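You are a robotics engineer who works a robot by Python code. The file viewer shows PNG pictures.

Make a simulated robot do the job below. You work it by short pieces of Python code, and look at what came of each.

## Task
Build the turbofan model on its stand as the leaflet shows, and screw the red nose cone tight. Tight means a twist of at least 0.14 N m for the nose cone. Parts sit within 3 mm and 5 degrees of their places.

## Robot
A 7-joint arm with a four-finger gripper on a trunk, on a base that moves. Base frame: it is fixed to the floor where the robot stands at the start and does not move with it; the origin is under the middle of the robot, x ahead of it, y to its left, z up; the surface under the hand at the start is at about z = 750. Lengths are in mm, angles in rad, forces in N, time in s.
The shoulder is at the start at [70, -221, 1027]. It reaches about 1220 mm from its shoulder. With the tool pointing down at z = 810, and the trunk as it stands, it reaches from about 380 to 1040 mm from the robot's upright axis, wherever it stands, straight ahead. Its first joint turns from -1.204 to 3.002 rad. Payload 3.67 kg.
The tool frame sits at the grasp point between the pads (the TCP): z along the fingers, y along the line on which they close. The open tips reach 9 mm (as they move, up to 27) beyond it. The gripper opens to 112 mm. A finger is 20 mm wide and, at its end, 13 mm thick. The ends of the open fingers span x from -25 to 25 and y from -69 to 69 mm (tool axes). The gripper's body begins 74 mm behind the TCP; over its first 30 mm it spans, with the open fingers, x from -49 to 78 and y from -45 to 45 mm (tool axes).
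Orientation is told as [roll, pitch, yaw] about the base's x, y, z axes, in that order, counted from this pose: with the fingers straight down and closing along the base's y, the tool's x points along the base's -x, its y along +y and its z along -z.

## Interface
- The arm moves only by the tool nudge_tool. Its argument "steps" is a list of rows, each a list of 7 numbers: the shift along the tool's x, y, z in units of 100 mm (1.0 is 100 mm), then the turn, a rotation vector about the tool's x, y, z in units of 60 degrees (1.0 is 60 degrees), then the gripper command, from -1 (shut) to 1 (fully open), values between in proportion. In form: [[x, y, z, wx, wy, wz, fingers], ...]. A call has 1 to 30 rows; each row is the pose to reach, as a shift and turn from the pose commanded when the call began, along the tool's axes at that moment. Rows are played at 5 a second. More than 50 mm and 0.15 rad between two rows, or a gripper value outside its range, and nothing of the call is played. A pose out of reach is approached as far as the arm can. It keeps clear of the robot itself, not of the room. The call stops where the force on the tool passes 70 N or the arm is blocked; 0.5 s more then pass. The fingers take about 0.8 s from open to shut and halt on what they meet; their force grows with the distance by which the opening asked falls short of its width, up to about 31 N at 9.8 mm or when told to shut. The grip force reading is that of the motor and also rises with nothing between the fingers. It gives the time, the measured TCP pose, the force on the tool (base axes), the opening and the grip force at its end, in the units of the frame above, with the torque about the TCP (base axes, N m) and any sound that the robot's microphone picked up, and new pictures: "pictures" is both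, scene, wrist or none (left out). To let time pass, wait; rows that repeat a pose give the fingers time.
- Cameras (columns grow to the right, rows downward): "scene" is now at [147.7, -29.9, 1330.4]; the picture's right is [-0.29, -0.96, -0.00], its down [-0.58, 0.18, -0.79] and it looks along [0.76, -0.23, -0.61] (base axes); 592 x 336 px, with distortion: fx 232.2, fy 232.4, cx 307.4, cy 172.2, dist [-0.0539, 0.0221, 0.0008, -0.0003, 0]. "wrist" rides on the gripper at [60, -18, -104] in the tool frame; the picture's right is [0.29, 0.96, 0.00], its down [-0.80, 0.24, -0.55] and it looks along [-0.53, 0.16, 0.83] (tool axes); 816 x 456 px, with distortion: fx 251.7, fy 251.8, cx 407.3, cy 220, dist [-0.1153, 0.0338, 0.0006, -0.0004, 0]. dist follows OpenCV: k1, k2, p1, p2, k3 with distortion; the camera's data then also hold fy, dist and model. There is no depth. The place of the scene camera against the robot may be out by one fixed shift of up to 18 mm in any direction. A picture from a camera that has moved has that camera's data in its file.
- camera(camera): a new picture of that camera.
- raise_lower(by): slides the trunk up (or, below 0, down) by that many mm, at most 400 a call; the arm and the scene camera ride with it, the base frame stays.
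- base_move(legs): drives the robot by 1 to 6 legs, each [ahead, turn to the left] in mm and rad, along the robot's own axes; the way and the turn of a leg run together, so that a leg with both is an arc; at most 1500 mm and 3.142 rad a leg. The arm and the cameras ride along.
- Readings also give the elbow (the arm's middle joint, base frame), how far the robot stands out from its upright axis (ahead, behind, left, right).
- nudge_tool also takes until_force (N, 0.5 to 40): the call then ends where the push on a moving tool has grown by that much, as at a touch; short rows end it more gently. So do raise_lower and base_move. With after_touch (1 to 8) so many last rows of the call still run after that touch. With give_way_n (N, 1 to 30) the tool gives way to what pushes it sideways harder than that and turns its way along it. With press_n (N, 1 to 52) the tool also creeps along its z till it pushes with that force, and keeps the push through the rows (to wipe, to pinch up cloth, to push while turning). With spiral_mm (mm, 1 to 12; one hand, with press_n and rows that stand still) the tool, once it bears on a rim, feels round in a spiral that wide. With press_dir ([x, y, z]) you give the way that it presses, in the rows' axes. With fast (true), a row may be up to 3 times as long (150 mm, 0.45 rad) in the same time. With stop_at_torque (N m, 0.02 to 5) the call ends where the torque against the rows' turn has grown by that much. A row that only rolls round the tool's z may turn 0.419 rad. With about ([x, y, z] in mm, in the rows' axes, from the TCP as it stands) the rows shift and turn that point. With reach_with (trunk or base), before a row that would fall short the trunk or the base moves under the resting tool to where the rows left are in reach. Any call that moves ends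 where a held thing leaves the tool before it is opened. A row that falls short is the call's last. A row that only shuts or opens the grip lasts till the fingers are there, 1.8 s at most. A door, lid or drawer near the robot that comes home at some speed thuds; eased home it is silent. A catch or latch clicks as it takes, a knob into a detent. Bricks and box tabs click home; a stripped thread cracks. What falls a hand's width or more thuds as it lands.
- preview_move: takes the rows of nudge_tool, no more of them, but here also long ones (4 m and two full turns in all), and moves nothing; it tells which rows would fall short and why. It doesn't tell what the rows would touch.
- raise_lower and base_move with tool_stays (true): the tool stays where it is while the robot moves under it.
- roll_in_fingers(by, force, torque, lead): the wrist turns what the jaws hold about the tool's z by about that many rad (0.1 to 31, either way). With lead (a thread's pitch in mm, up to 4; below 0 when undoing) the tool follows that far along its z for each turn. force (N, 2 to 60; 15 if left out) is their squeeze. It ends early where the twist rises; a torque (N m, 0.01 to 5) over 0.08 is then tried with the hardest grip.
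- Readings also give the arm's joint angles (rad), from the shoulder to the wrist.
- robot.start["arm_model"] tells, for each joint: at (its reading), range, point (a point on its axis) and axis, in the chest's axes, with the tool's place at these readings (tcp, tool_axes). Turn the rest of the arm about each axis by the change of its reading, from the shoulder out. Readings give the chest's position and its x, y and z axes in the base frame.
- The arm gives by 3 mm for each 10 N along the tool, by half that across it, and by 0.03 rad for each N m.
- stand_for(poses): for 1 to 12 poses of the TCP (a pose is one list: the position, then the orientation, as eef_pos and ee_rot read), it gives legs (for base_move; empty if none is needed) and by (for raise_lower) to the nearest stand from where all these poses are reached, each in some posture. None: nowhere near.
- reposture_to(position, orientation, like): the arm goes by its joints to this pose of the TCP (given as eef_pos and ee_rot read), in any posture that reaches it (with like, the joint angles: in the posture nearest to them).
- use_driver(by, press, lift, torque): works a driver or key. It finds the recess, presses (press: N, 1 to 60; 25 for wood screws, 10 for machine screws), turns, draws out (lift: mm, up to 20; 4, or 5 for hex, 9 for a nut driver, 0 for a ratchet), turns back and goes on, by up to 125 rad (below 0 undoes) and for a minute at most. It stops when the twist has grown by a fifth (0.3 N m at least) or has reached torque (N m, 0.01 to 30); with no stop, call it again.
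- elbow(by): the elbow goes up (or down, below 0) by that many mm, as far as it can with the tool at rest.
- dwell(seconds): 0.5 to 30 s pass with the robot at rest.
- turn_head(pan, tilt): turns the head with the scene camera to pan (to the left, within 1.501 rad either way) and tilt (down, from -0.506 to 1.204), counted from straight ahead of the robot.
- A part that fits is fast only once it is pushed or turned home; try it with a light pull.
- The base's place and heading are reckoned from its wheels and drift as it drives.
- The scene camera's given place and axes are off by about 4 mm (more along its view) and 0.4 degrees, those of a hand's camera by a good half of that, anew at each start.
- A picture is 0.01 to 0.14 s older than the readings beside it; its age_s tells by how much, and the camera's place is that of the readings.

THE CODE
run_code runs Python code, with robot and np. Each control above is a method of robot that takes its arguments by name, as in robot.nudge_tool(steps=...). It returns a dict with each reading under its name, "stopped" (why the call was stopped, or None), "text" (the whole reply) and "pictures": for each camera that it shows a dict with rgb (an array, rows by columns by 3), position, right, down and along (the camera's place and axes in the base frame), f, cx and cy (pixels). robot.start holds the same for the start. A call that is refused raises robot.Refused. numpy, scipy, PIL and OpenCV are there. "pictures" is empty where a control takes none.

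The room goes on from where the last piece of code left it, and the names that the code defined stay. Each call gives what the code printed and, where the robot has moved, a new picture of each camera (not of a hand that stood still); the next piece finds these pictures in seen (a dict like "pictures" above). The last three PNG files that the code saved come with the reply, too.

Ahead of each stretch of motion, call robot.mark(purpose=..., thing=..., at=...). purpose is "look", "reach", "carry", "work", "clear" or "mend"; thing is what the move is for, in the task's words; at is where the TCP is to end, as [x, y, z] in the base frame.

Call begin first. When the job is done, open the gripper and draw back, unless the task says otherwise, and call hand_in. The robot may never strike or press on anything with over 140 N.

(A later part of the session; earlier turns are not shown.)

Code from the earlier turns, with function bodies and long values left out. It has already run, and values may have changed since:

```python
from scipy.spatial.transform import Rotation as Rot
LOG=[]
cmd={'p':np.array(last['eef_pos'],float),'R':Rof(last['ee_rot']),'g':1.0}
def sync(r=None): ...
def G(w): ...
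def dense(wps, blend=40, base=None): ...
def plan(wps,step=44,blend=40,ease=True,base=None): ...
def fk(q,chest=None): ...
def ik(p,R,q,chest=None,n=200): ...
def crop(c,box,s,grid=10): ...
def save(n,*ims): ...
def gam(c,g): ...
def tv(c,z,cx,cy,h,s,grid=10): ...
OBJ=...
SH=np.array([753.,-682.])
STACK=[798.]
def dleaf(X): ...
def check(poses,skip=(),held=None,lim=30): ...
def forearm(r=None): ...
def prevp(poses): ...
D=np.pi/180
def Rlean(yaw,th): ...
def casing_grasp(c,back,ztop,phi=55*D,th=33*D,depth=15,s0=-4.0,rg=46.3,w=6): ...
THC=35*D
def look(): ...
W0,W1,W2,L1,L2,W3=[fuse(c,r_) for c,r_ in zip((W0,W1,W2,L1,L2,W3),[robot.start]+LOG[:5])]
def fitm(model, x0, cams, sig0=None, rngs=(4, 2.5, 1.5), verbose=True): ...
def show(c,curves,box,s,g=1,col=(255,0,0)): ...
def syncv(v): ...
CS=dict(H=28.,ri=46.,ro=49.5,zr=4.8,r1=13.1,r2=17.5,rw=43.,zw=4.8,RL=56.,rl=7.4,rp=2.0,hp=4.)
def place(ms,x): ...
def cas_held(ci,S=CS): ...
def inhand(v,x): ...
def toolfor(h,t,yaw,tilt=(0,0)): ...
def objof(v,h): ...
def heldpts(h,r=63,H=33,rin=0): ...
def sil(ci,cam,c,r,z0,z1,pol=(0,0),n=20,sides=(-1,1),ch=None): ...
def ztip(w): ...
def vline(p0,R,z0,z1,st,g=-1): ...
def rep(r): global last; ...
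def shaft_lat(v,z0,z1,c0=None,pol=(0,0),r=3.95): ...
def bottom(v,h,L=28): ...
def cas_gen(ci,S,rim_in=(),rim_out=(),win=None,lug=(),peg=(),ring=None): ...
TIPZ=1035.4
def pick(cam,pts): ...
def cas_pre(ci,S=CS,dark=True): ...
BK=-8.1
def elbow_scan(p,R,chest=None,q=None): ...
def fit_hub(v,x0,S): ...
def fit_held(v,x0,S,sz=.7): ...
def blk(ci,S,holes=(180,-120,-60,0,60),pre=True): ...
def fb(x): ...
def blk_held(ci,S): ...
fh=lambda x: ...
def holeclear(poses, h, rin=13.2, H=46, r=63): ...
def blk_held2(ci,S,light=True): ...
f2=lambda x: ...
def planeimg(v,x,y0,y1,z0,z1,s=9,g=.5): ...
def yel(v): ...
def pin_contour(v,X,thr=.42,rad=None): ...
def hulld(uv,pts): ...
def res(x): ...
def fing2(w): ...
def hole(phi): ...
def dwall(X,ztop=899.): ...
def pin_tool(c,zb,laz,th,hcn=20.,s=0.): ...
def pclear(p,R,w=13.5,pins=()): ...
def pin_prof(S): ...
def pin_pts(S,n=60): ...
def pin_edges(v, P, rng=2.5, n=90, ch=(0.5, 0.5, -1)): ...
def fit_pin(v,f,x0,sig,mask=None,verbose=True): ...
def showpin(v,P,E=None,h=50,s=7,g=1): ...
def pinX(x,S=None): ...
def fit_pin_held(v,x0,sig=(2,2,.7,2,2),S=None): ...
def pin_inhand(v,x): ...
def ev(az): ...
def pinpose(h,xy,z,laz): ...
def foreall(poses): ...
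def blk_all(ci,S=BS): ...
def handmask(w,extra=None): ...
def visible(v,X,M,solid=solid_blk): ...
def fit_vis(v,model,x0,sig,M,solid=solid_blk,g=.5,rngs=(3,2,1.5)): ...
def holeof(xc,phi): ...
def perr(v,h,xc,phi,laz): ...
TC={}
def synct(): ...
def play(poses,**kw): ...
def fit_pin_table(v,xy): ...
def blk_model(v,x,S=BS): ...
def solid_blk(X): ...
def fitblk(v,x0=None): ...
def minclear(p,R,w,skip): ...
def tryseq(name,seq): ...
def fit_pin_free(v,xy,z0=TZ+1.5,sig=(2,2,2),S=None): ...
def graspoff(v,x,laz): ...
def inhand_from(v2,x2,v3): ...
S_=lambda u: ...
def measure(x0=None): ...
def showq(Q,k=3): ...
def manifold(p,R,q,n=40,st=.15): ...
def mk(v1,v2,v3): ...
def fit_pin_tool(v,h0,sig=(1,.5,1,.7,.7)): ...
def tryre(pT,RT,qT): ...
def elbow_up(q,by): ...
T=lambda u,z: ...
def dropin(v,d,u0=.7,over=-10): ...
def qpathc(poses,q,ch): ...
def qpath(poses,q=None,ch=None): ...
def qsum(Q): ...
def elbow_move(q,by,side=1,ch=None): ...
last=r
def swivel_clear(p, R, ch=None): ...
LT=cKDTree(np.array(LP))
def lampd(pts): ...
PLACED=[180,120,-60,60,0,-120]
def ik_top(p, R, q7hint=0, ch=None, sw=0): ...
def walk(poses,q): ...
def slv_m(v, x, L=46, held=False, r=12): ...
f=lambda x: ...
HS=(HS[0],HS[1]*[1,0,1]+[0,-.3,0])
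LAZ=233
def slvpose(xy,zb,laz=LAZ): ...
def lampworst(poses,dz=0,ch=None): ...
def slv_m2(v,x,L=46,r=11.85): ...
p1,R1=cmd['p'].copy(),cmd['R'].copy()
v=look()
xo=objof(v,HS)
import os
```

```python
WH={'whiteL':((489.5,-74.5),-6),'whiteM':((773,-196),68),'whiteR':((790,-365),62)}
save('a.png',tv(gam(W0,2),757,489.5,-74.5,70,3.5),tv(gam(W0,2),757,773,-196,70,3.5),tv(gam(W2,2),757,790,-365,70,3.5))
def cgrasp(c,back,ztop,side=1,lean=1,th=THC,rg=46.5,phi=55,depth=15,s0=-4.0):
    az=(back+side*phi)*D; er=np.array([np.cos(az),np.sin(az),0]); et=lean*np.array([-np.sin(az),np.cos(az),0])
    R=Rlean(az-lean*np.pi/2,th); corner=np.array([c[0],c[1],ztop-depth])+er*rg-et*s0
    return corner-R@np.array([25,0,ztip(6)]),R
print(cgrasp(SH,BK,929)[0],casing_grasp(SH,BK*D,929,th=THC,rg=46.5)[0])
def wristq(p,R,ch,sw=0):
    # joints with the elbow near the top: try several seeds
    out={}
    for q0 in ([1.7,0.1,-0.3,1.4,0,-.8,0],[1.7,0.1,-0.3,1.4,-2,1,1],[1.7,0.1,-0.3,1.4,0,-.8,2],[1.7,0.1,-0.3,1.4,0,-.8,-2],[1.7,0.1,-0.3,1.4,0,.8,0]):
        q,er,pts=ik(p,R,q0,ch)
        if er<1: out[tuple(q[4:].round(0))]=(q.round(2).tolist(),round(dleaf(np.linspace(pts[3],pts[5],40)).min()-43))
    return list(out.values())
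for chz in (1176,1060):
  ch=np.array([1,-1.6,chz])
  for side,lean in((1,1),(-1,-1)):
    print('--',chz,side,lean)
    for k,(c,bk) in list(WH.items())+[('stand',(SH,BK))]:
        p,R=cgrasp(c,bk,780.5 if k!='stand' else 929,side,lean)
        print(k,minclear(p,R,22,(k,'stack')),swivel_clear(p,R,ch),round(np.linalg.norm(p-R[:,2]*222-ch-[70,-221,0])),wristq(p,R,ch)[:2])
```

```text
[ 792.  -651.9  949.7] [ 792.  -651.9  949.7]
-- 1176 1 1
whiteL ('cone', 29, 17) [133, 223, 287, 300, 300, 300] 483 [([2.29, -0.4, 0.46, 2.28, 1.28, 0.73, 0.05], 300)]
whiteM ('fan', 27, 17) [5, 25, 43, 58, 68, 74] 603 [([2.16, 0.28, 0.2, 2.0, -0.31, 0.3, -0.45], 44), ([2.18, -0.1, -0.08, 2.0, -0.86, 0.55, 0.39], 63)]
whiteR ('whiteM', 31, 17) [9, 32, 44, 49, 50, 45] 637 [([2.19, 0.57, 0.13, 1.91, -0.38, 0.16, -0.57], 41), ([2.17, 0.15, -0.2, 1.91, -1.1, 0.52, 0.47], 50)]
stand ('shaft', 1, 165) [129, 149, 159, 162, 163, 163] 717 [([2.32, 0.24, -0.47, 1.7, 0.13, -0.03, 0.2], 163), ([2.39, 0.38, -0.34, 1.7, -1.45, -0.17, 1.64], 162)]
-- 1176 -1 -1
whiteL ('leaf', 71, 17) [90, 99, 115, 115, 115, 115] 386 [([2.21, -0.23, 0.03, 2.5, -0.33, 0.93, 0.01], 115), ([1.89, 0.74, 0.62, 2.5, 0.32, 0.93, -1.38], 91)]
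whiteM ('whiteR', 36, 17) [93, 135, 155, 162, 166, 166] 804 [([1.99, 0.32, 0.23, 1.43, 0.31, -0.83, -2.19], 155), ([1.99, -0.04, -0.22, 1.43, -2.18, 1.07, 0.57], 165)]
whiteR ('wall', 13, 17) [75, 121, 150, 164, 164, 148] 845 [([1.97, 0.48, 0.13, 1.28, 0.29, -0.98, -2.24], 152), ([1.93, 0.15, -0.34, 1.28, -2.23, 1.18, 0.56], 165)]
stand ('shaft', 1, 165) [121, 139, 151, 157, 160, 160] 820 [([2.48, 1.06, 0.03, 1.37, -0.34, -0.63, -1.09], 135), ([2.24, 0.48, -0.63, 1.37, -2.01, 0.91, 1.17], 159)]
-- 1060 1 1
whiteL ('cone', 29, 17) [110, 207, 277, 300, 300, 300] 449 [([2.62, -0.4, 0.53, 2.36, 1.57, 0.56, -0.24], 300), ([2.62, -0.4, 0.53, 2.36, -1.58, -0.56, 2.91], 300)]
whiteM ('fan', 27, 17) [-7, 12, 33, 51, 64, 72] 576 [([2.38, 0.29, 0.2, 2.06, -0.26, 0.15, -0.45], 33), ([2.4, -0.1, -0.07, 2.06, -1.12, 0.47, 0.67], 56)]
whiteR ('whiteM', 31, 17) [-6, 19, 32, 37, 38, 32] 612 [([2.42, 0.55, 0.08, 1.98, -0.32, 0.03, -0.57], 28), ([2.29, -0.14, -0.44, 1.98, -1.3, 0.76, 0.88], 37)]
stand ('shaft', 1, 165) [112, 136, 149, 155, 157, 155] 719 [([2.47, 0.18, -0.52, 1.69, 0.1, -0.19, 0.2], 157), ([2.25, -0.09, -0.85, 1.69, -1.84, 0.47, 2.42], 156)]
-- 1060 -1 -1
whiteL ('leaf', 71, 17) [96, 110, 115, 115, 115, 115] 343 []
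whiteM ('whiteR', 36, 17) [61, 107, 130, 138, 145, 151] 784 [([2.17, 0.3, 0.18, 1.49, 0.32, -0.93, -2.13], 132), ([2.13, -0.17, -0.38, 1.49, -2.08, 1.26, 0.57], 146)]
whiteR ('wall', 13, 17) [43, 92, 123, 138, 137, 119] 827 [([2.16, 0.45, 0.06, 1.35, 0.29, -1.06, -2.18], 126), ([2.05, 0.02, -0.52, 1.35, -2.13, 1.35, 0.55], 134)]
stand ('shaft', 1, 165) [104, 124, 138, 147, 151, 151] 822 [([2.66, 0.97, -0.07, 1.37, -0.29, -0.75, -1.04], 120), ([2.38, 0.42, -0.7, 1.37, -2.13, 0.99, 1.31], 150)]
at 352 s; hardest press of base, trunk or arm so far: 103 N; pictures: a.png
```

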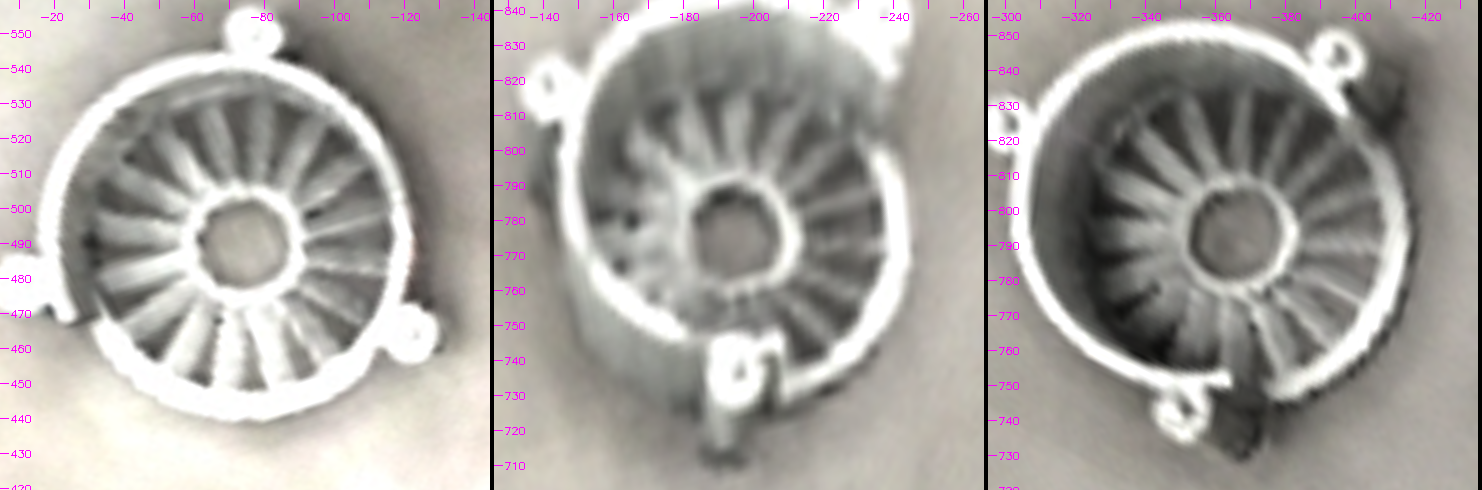

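```python
syncv(v); TC.update(p=cmd['p'].copy(),R=cmd['R'].copy())
p0,R1=cmd['p'].copy(),cmd['R'].copy(); e=ev(LAZ)
c,bk=WH['whiteR']; pg,Rg=cgrasp(c,bk,780.5)
STACK[0]=904
pre=pg+[0,0,35]
wps=[(p0+[0,0,24],R1,G(27),8),(p0+[0,0,48]+e*45,R1,G(27),25),(np.array([670,-690,1000.]),Rlean((228-180)*D,39*D),G(24),40),(np.array([680,-560,990.]),Rlean((220-180)*D,36*D),G(22),70),(pre+[0,0,45],Rg,G(22),35),(pre,Rg,G(22))]
base=dict(p=p0,R=R1,g=G(27))
ps=[(p0,R1,G(27))]+plan(wps[:2],step=16,base=base)[:-1]
ps2=plan(wps[2:],step=40,base=dict(p=ps[-1][0],R=R1,g=G(27)))
ps+=ps2
check(ps,skip=('stack','shaft'),lim=45)
for p,R,g in ps[:11]: print(p.round(),{k:w for k,w in pclear(p,R,(g+1)*56,PLACED).items() if w<40})
Q=qpath(ps); qsum(Q); print(Q[:,8].round()); print(lampworst(ps)); prevp(ps)
# the carry afterwards
pe,Re=cgrasp(SH,BK,1074+30)
for mid in (165,):
    wp=[(pg+[0,0,50],Rg,-1,30),(pg+[0,-40,140],Rlean((mid-180)*D,THC),-1,60),(pe+[-10,130,5],Re,-1,90),(pe,Re,-1)]
    pp=plan(wp,step=36,base=dict(p=pg,R=Rg,g=-1)); Q2=walk([(q[0],q[1]) for q in [(pg,Rg)]+pp],qpath([(pg,Rg,-1)],Q[-1,:7])[-1,:7])
    print(Q2[10::11,[0,1,2,3,4,5,6,8,10]].round(2)); print(lampworst(pp))
```

```text
clear: {'whiteR': (18, 20.0)} wrist-shoulder 615 838 rows 21
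[ 757. -683.  922.] {'wall': 14.6, 'shF': 7.0, 'shB': 9.2, 'floor': 18.6, 'pin180': 4.5, 'pin120': 5.3, 'pin-60': 5.5, 'pin60': 17.1, 'pin0': 6.5, 'pin-120': 19.0}
[ 757. -683.  930.] {'wall': 18.5, 'shF': 7.0, 'shB': 9.2, 'floor': 26.7, 'pin180': 9.8, 'pin120': 11.0, 'pin-60': 11.0, 'pin60': 22.7, 'pin0': 12.1, 'pin-120': 24.0}
[ 756. -685.  946.] {'wall': 25.6, 'shF': 6.9, 'shB': 11.6, 'pin180': 22.4, 'pin120': 24.8, 'pin-60': 23.5, 'pin60': 35.5, 'pin0': 25.4, 'pin-120': 32.3}
[ 748. -695.  954.] {'wall': 27.0, 'shF': 7.0, 'shB': 25.5, 'pin180': 29.8, 'pin120': 39.1, 'pin-60': 30.1, 'pin0': 39.3, 'pin-120': 32.6}
[ 740. -706.  962.] {'wall': 28.6, 'shF': 7.0, 'pin180': 37.9, 'pin-60': 38.3, 'pin-120': 37.6}
[ 733. -715.  968.] {'wall': 29.7, 'shF': 7.7}
[ 716. -709.  976.] {'wall': 37.1, 'shF': 5.0}
[ 686. -693.  992.] {'shF': 28.8}
[ 673. -660.  998.] {}
[ 675. -623.  995.] {}
[ 680. -587.  990.] {}
end q [2.23, 0.09, -0.25, 1.94, -1.18, 0.55, 0.59] err 0.2 fore 59.0 lamp 54.0 @ 13 elbz max 1536.0 dq 0.13
[132. 137. 146. 149. 152. 155. 152. 142. 128. 121. 117. 111. 103.  95.  87.  81.  77.  75.  72.  63.  59.]
[185, 180, 171, 169, 168, 168, 149, 117, 91, 76, 66, 58, 54, 54, 55, 59, 62, 68, 78, 96, 105]
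every row is in reach
[[  2.2   0.1  -0.2   1.9  -1.1   0.6   0.6  54.4 119.4]
 [  2.3   0.1  -0.2   2.   -1.2   0.5   0.6  62.4  94.8]
 [  2.3   0.1  -0.3   2.   -1.1   0.5   0.6  62.4  84.6]
 [  2.3   0.   -0.3   2.   -1.    0.5   0.7  63.   76.4]
 [  2.3   0.   -0.3   2.   -0.9   0.4   0.7  65.4  69.7]
 [  2.4  -0.   -0.3   2.   -0.8   0.4   0.8  70.3  63.5]
 [  2.4  -0.1  -0.3   2.   -0.8   0.4   0.8  77.4  59. ]
 [  2.4  -0.1  -0.3   2.   -0.7   0.3   0.8  88.8  53.9]
 [  2.4  -0.1  -0.3   2.   -0.7   0.2   0.9 108.5  47.8]
 [  2.5  -0.   -0.3   2.   -0.7   0.1   0.9 132.8  43.4]
 [  2.5  -0.   -0.3   2.   -0.7   0.1   0.9 157.8  43.4]
 [  2.5   0.   -0.3   2.   -0.7  -0.    0.9 184.3  47.2]
 [  2.6   0.1  -0.3   1.9  -0.7  -0.1   0.9 210.6  47.5]
 [  2.6   0.1  -0.3   1.9  -0.6  -0.2   1.  237.   48.2]
 [  2.6   0.1  -0.3   1.9  -0.6  -0.2   0.9 259.6  46.9]
 [  2.6   0.1  -0.3   1.8  -0.6  -0.3   0.9 275.7  45.1]
 [  2.6   0.2  -0.4   1.8  -0.6  -0.3   0.9 283.7  46. ]
 [  2.6   0.3  -0.4   1.7  -0.7  -0.3   0.9 286.2  49.9]
 [  2.6   0.3  -0.4   1.7  -0.7  -0.3   0.8 288.3  54.6]
 [  2.6   0.3  -0.4   1.7  -0.7  -0.3   0.8 289.2  57.7]]
[116, 93, 81, 72, 64, 56, 50, 44, 41, 41, 43, 47, 48, 47, 46, 44, 41, 40, 40, 40]
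at 352 s; hardest press of base, trunk or arm so far: 103 N; pictures: scene, wrist
```

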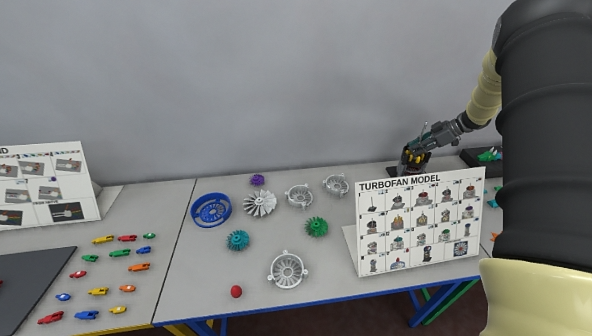

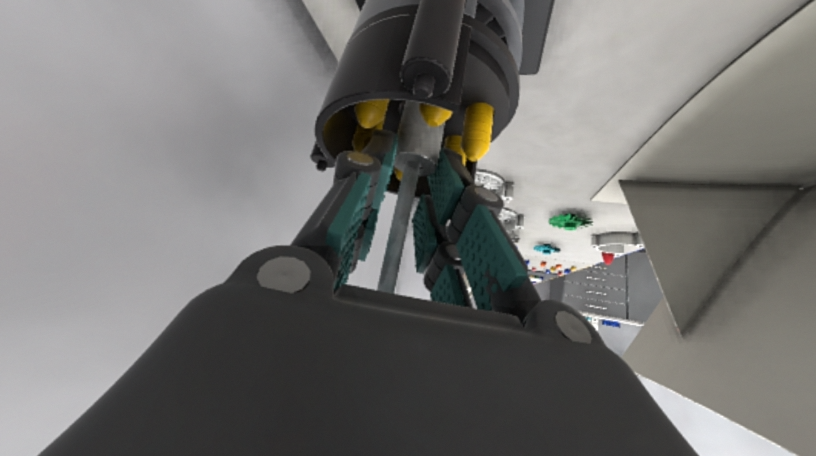

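```python
wps=[(p0+[0,0,26],R1,G(27),10),(p0+[0,0,52]+e*72,R1,G(27),22),(np.array([662,-680,995.]),Rlean((228-180)*D,39*D),G(24),40),(np.array([680,-560,985.]),Rlean((220-180)*D,36*D),G(22),70),(pre+[0,0,45],Rg,G(22),35),(pre,Rg,G(22))]
Dn=dense(wps,40,base)
def resample(Dn,steps):
    ds=[max(np.linalg.norm(B[0]-A[0]),np.linalg.norm(Rot.from_matrix(A[1].T@B[1]).as_rotvec())*330,1e-6) for A,B in zip(Dn,Dn[1:])]
    s=np.r_[0,np.cumsum(ds)]; T=s[-1]; st0,st1,smax,acc=steps
    f=np.minimum(smax,np.minimum(st0+acc*s,st1+.55*(T-s))); tau=np.r_[0,np.cumsum(np.array(ds)/f[1:])]; n=int(np.ceil(tau[-1]))
    out=[Dn[int(np.argmin(abs(tau-t)))] for t in np.linspace(0,tau[-1],n+1)[1:]]; out[-1]=Dn[-1]; return out
ps=[(p0,R1,G(27))]+resample(Dn,(11,10,42,.2))
check(ps,skip=('stack','shaft'),lim=45); print([pclear(p,R,27)['shF'] for p,R,g in ps[:12]]); qsum(qpath(ps)); print(min(lampworst(ps)))
robot.mark(purpose='clear',thing='white sleeve',at=(p0+[0,0,52]+e*72).tolist())
r=play(ps[:7]); VSL=look()
robot.mark(purpose='reach',thing='white casing',at=pg.tolist())
r=play(ps[7:]); v=look(); print(forearm())
x0=[*c,750.2,bk,0,0]
save('a.png',crop(gam(VSL,.7),(300,20,540,260),4),show(v,[m[1] for m in place(cas_pre(0),x0)],(250,0,520,200),4,1.5))
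```

```text
clear: {'whiteR': (18, 19.0)} wrist-shoulder 615 839 rows 20
[7.0, 7.0, 6.9, 7.0, 7.5, 23.9, 27.4, 41.9, 61.4, 78.8, 103.2, 127.7]
end q [2.23, 0.1, -0.25, 1.94, -1.18, 0.55, 0.59] err 0.3 fore 59.0 lamp 55.0 @ 12 elbz max 1534.0 dq 0.14
55
t 354.3 pos [694.8, -717.0, 982.6] F [1.2, -0.8, 0.4] mF None T [-0.04, -0.03, 0.0] w 26.0 gf 0.1 q7 0.808 elbz 1451.3 
    {'hardest press of base, trunk or arm so far': '103 N', 'stops so far': 3}
t 357.4 pos [771.3, -323.8, 839.4] F [0.0, 1.0, 0.0] mF None T [0.04, -0.03, -0.01] w 21.9 gf 0.2 q7 0.627 elbz 1460.8 
    {'hardest press of base, trunk or arm so far': '103 N', 'stops so far': 3}
(54, 268)
at 357 s; hardest press of base, trunk or arm so far: 103 N; pictures: scene, wrist
```

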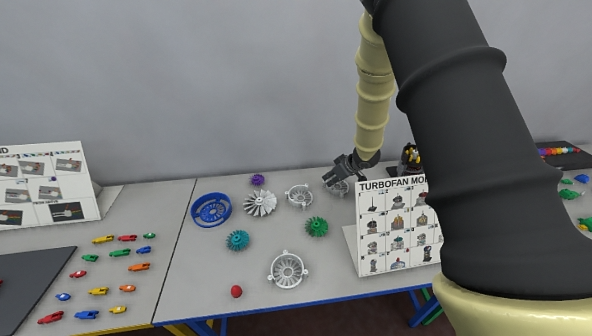

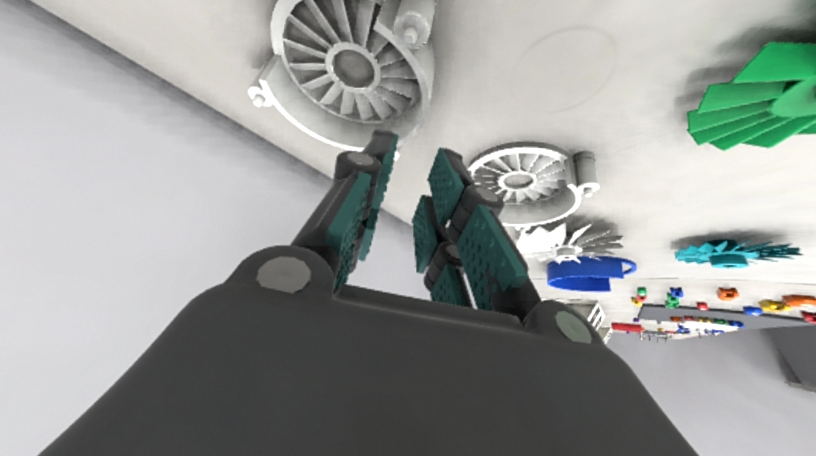

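```python
x=fitm(lambda x:place(cas_pre(0),[*x[:4],0,0]),[*c,750.2,bk],[v],[4,4,1,5],rngs=(6,4,3,2,1.5))
save('b.png',show(v,[m[1] for m in place(cas_pre(0),[*x,0,0])],(230,0,470,190),5,1.5))
save('c.png',crop(gam(VSL,.7),(240,0,540,260),4))
```

```text
fit [795.72, -363.5, 749.01, 65.92] sd [0.07, 0.04, 0.08, 0.08] med res 0.25 n [30, 27, 25, 12, 49, 20, 10, 8, 9, 15]
at 357 s; hardest press of base, trunk or arm so far: 103 N; pictures: b.png, c.png
```

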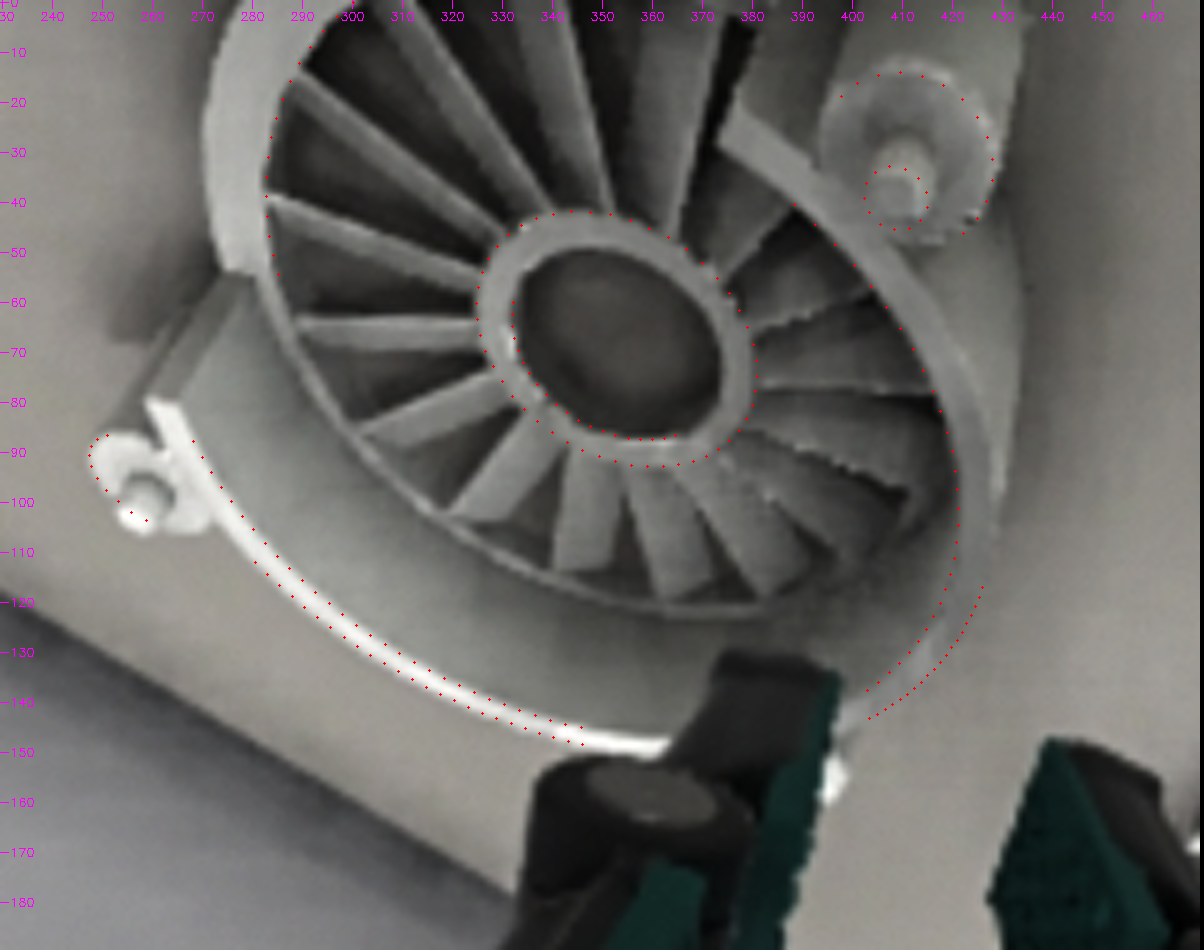

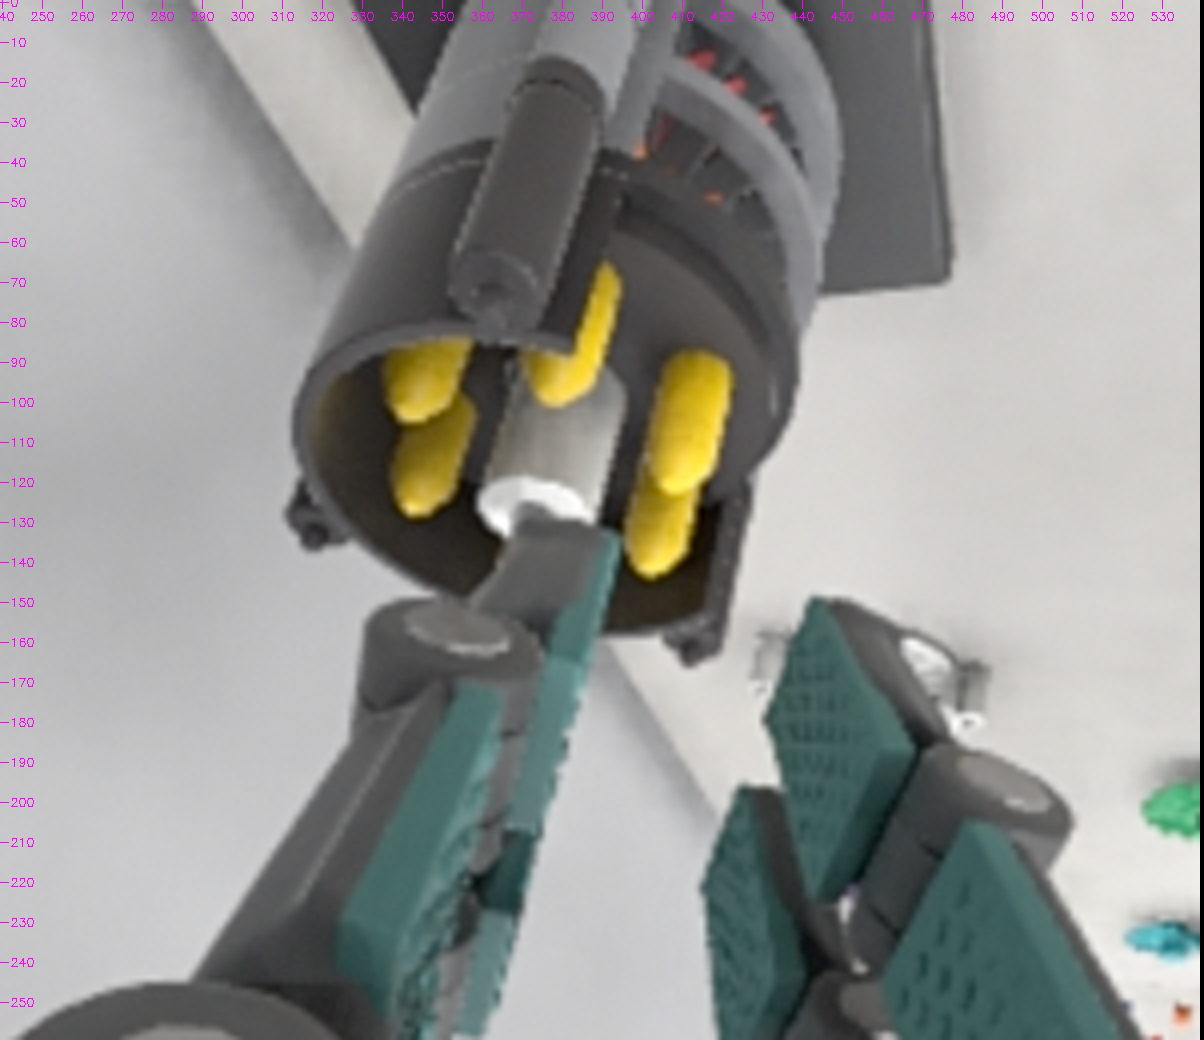

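```python
xc=x.copy()
pg,Rg=cgrasp(xc[:2],xc[3],xc[2]+30.3)
syncv(v); print(pg-v['tp'],minclear(pg,Rg,22,('whiteR',)),swivel_clear(pg,Rg))
robot.mark(purpose='reach',thing='white casing',at=pg.tolist())
ps=plan([(pg+[0,0,20],Rg,G(22),5),(pg,Rg,G(20))],step=13)
r=play(ps); v=look(); print(forearm())
x=fitm(lambda x:place(cas_held(0),[*x[:4],0,0]),xc,[v],[3,3,1,2],rngs=(4,3,2,1.5))
pg2,Rg2=cgrasp(x[:2],x[3],x[2]+30.3); print('tool-frame error',v['tR'].T@(pg2-v['tp']),Rot.from_matrix(Rg2@v['tR'].T).as_rotvec()/D)
save('a.png',show(v,[m[1] for m in place(cas_held(0),[*x,0,0])],(230,20,470,220),5,1.5))
```

```text
[  2.3   0.5 -39.1] ('whiteM', 30, 15) [11, 36, 49, 55, 55, 50]
t 358.9 pos [773.5, -321.8, 799.5] F [0.2, 0.4, -0.2] mF None T [0.01, -0.02, 0.0] w 20.5 gf 0.0 q7 0.555 elbz 1430.0 
    {'hardest press of base, trunk or arm so far': '103 N', 'stops so far': 3}
(50, 259)
fit [795.55, -363.36, 748.53, 65.99] sd [0.06, 0.03, 0.06, 0.06] med res 0.25 n [34, 15, 23, 41, 25, 30, 30, 21, 11, 11]
tool-frame error [ 0.5 -0.1  0.1] [-0.2  0.2 -0.1]
at 359 s; hardest press of base, trunk or arm so far: 103 N; pictures: scene, wrist, a.png
```

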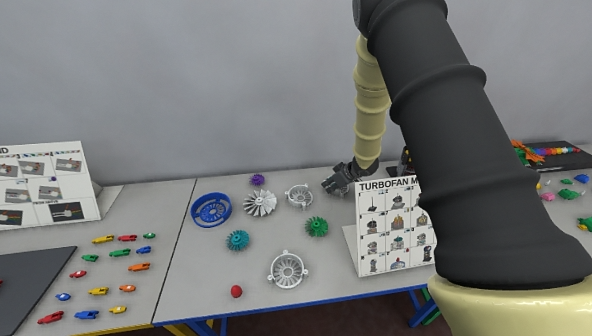

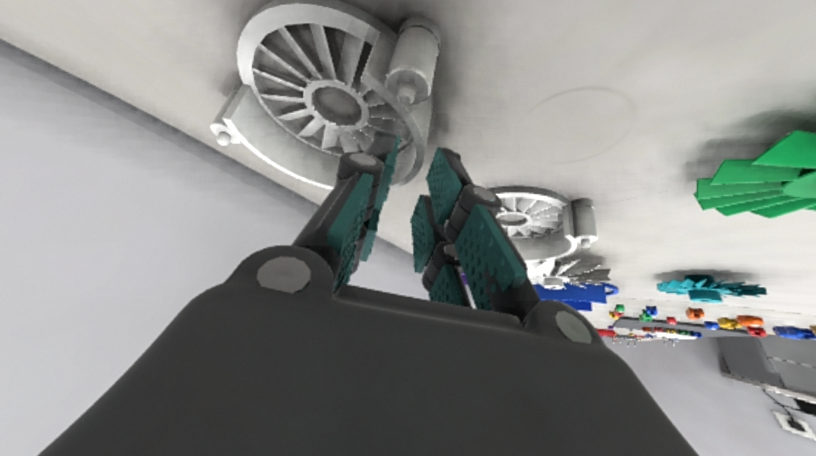

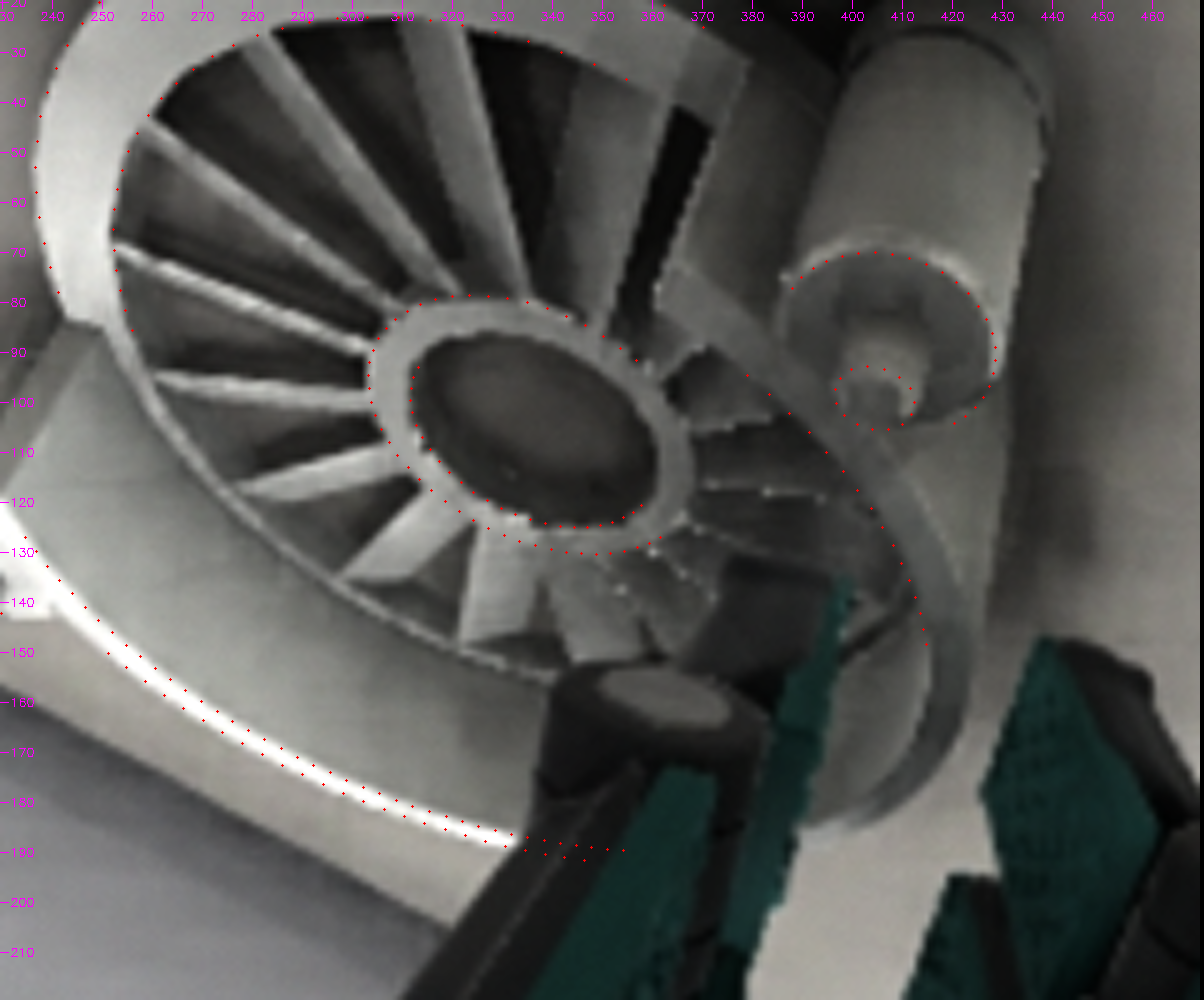

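```python
xc=x.copy()
robot.mark(purpose='reach',thing='white casing',at=pg.tolist())
r=play([(cmd['p'].copy(),cmd['R'].copy(),-1)]); v=look()
x=fitm(lambda x:place(cas_held(0),x),[*xc,0,0],[v],[3,3,1,3,2,2],rngs=(5,3,2,1.5))
H1=inhand(v,x); print(H1[1])
save('a.png',show(v,[m[1] for m in place(cas_held(0),x)],(210,0,470,220),4,1.5))
```

```text
t 359.7 pos [773.8, -321.3, 799.9] F [0.5, 0.8, 0.0] mF [0.16, 0.19, 0.12] T [0.01, -0.01, -0.01] w 6.4 gf 30.8 q7 0.557 elbz 1427.4 
    {'hardest press of base, trunk or arm so far': '103 N', 'stops so far': 3}
fit [797.98, -362.42, 749.52, 66.66, -1.83, -1.26] sd [0.13, 0.03, 0.11, 0.09, 0.08, 0.08] med res 0.3 n [39, 14, 17, 37, 25, 29, 30, 20, 10, 9]
[ 29.2 -48.3  40.6]
at 360 s; hardest press of base, trunk or arm so far: 103 N; pictures: scene, wrist, a.png
```

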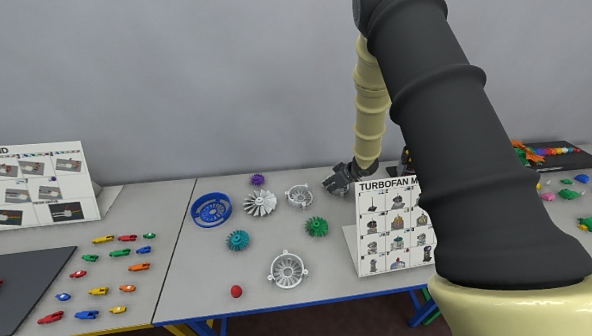

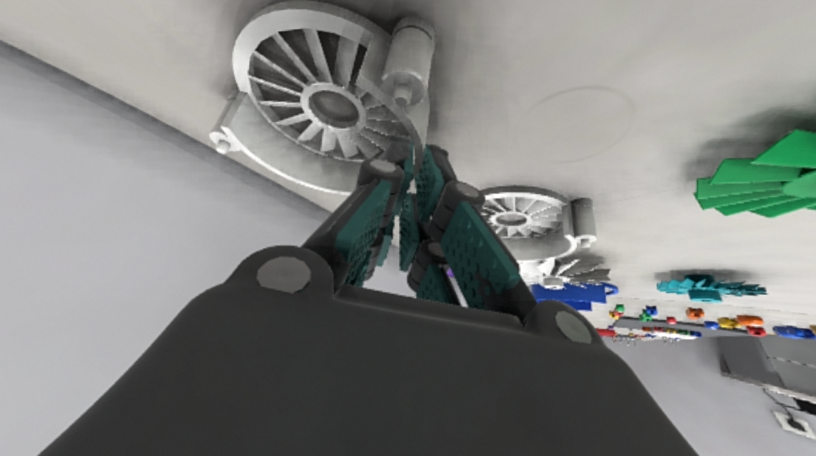

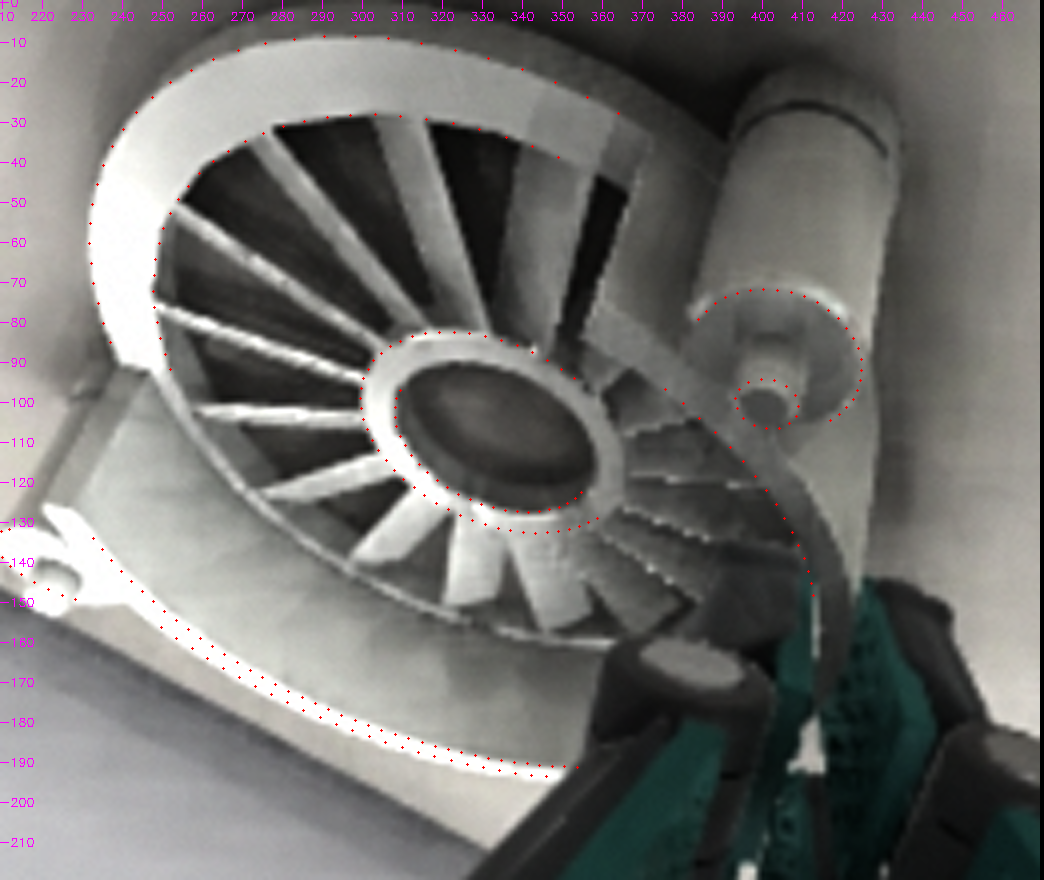

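```python
OBJ.pop('whiteR',None)
synct(); p0,R1=cmd['p'].copy(),cmd['R'].copy()
pe,Re=toolfor(H1,[*SH,1058],BK)
HPT=heldpts(H1)
wp=[(p0+[0,0,55],R1,-1,30),(p0+[0,-45,150],Rlean((168-180)*D,THC),-1,60),(pe+[-8,150,18],Re,-1,90),(pe+[0,0,14],Re,-1,12),(pe,Re,-1)]
ps=resample(dense(wp),(16,9,40,.35))
check([(p0,R1,-1)]+ps,skip=('table',),held=HPT,lim=40); holeclear(ps,H1,H=35); Q=qpath(ps); qsum(Q); print(Q[:,4:7].round(2).T); print(min(lampworst(ps))); prevp(ps)
```

```text
clear: {'shaft': (36, 15.7), 'whiteM': (36, 0.0)} wrist-shoulder 594 726 rows 20
floor-shaft clearance 24.4 [ 0.  22.6]
end q [2.63, 0.36, -0.35, 1.67, -0.76, -0.33, 0.91] err 0.3 fore 58.0 lamp 45.0 @ 9 elbz max 1609.0 dq 0.1
[[-1.2 -1.3 -1.2 -1.1 -1.  -0.9 -0.9 -0.8 -0.8 -0.8 -0.8 -0.7 -0.7 -0.7 -0.7 -0.7 -0.8 -0.8 -0.8]
 [ 0.6  0.6  0.5  0.5  0.5  0.4  0.4  0.3  0.2  0.1 -0.  -0.1 -0.2 -0.3 -0.3 -0.3 -0.3 -0.3 -0.3]
 [ 0.6  0.6  0.7  0.7  0.7  0.8  0.8  0.9  1.   1.   1.   1.1  1.1  1.   1.   1.   0.9  0.9  0.9]]
42
every row is in reach
at 360 s; hardest press of base, trunk or arm so far: 103 N; pictures: scene, wrist
```

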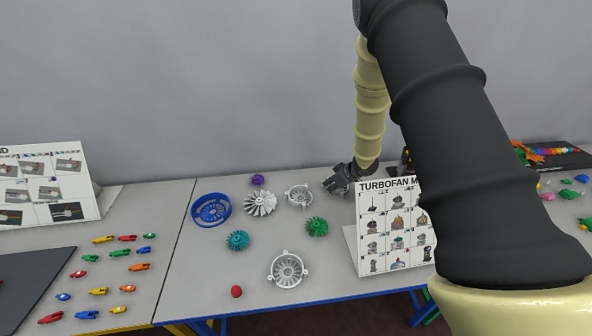

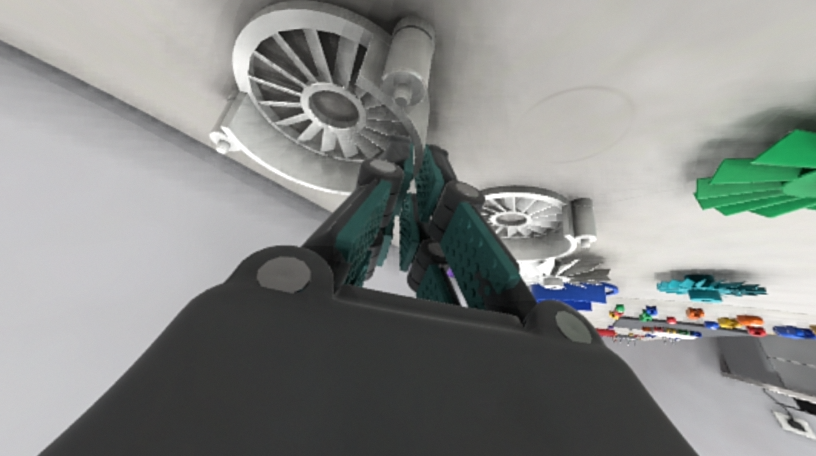

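```python
for l in LOG:
    if l['elbow'][2]>1540:
        pts=fk(l['joint angles'],l['chest position'])[2]
        print(l['time'],l['elbow'],l['chest position'][2],round(lampd(pts)),(l['stopped'] or '')[:60])
q=np.array(last['joint angles'])
for p,R,g in ps[::2]:
    q,er,pts=ik(p,R,q); print(pts[3].round(),round(lampd(pts)))
print(LT.data.min(0),LT.data.max(0)); print(LT.data[::len(LT.data)//12].round())
```

```text
3.2 [186.3, -410.5, 1716.9] 1244.6 40 
276.0 [370.0, -425.0, 1619.8] 1246.2 23 
279.1 [421.6, -424.9, 1569.8] 1245.6 19 
297.1 [472.1, -445.3, 1583.7] 1345.5 -10 
297.9 [469.6, -448.8, 1586.7] 1345.9 -12 stopped in row 2: the arm was blocked (forearm on something 
300.3 [461.4, -465.0, 1587.7] 1345.3 -4 the arm was blocked; the commanded pose is now the measured 
307.7 [486.0, -139.7, 1586.8] 1283.8 2 stopped in row 11: the arm was blocked (forearm on something
[ 513. -275. 1441.] 127
[ 485. -268. 1484.] 90
[ 468. -245. 1508.] 70
[ 451. -217. 1528.] 56
[ 422. -216. 1557.] 45
[ 382. -253. 1589.] 50
[ 350. -288. 1608.] 51
[ 336. -341. 1605.] 49
[ 330. -404. 1586.] 63
[ 336. -419. 1576.] 69
[ 386.3 -452.4 1639. ] [ 570.7 -159.5 1895.7]
[[ 503. -173. 1648.]
 [ 493. -236. 1648.]
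 [ 483. -298. 1648.]
 [ 473. -360. 1648.]
 [ 521. -181. 1644.]
 [ 511. -246. 1644.]
 [ 500. -311. 1644.]
 [ 490. -377. 1644.]
 [ 543. -190. 1639.]
 [ 532. -259. 1639.]
 [ 521. -328. 1639.]
 [ 510. -396. 1640.]]
at 360 s; hardest press of base, trunk or arm so far: 103 N; pictures: none, as the robot has not moved
```

```python
robot.mark(purpose='carry',thing='white casing',at=toolfor(H1,[*SH,899],BK)[0].tolist())
r=play(ps); print(r['joint angles'],r['chest position'],r['elbow']); v=look()
xo=objof(v,H1); print(xo)
x=fitm(lambda x:place(cas_held(0),x),xo,[v],[2,2,1,2,2,2],rngs=(4,3,2,1.5))
c_,dv=shaft_lat(v,TIPZ-60,TIPZ-14,r=3.8)
save('a.png',show(v,[m[1] for m in place(cas_held(0),xo)]+[m[1] for m in sil(0,v,SH,3.9,TIPZ-60,TIPZ)],(210,0,470,220),4,1.5))
```

```text
t 364.0 pos [793.8, -653.6, 1109.6] F [0.7, -0.8, 0.1] mF None T [0.0, -0.01, 0.02] w 6.4 gf 30.2 q7 0.901 elbz 1575.9 
    {'hardest press of base, trunk or arm so far': '103 N', 'stops so far': 3}
[2.627, 0.372, -0.347, 1.669, -0.757, -0.335, 0.901] [-1.1, -1.2, 1173.4] [334.8, -421.4, 1575.9]
[ 760.6 -686.3 1058.    -7.9    0.3    0.1]
fit [760.57, -686.77, 1058.16, -8.05, -0.14, 0.25] sd [0.04, 0.14, 0.11, 0.11, 0.08, 0.08] med res 0.28 n [39, 16, 25, 42, 21, 30, 25, 21, 13, 10]
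shaft lateral -0.38 r 3.97 -> [ 758.8 -685. ] view dir [0.54, -0.84]
at 364 s; hardest press of base, trunk or arm so far: 103 N; pictures: scene, wrist, a.png
```

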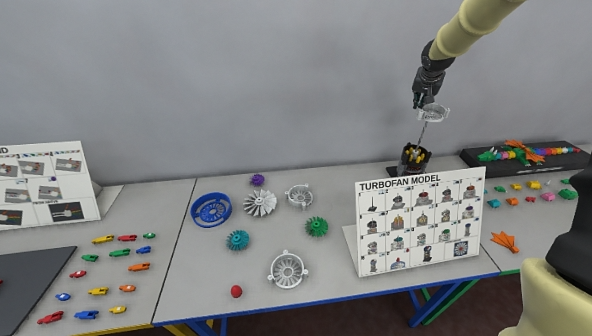

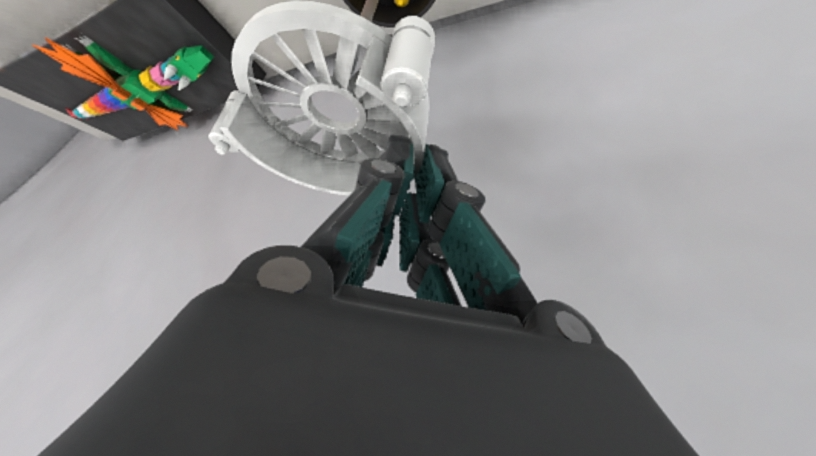

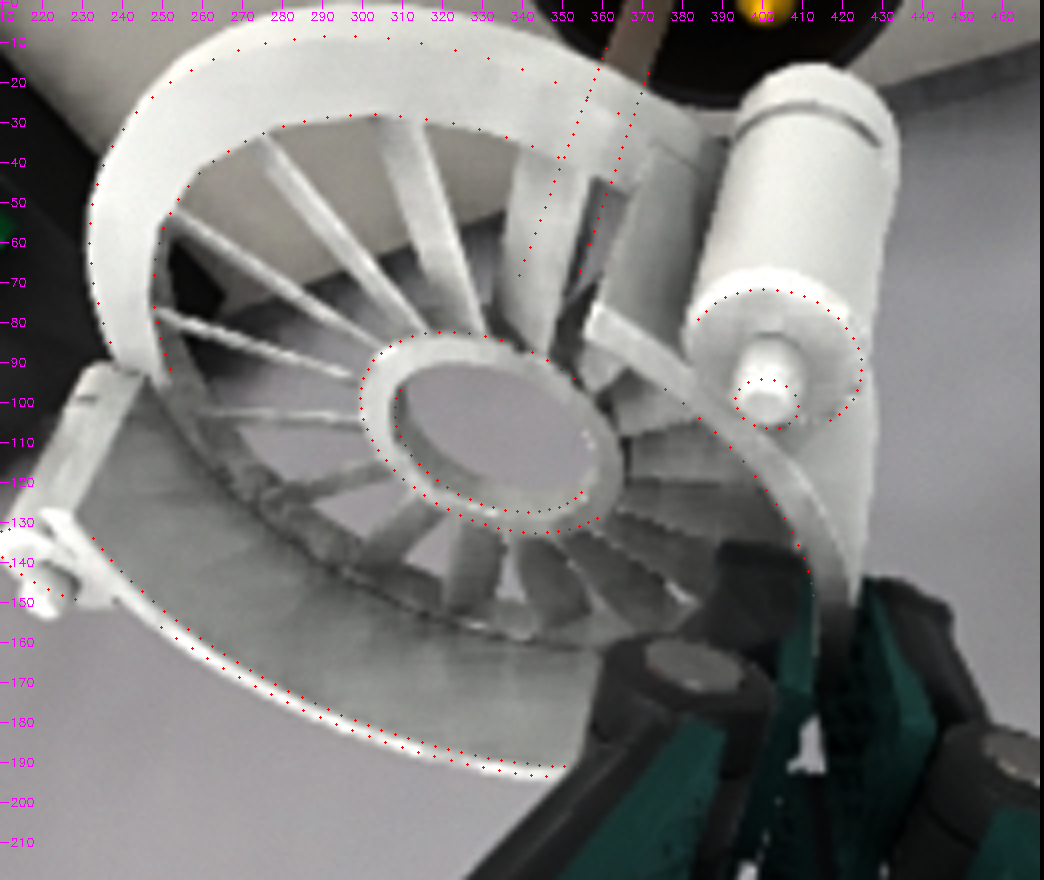

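```python
robot.mark(purpose='carry',thing='white casing',at=toolfor(H1,[*SH,899],BK)[0].tolist())
r=robot.raise_lower(by=-139); rep(r); sync(r); print(r['chest position'])
v=look(); syncv(v); TC.update(p=cmd['p'].copy(),R=cmd['R'].copy())
xo=objof(v,H1); print(xo)
c_,dv=shaft_lat(v,xo[2]+45,xo[2]+80,r=3.9)
LOWB=dict(CS,H=46.)
cur=[m[1] for m in place(cas_gen(0,LOWB,[(-100,100,0)],[(-120,120,0)],None,[(110,0,360),(-110,0,360),(0,0,360)],[110,-110,0]),[*SH,853,BK,0,0])]
save('a.png',show(v,cur+[m[1] for m in sil(0,v,SH,3.9,xo[2]+10,TIPZ)],(200,0,480,260),4,.8))
```

```text
t 366.2 pos [793.5, -650.7, 971.1] F [-0.7, -0.4, -1.3] mF None T [0.0, 0.01, 0.02] w 6.4 gf 30.4 q7 0.913 elbz 1438.4 
    {'hardest press of base, trunk or arm so far': '103 N', 'stops so far': 3}
[1.1, -0.8, 1035.9]
[ 760.5 -684.3  919.2   -7.9    0.4    0.1]
shaft lateral 0.94 r 4.0 -> [ 759.9 -684.3] view dir [0.53, -0.85]
at 366 s; hardest press of base, trunk or arm so far: 103 N; pictures: scene, wrist, a.png
```

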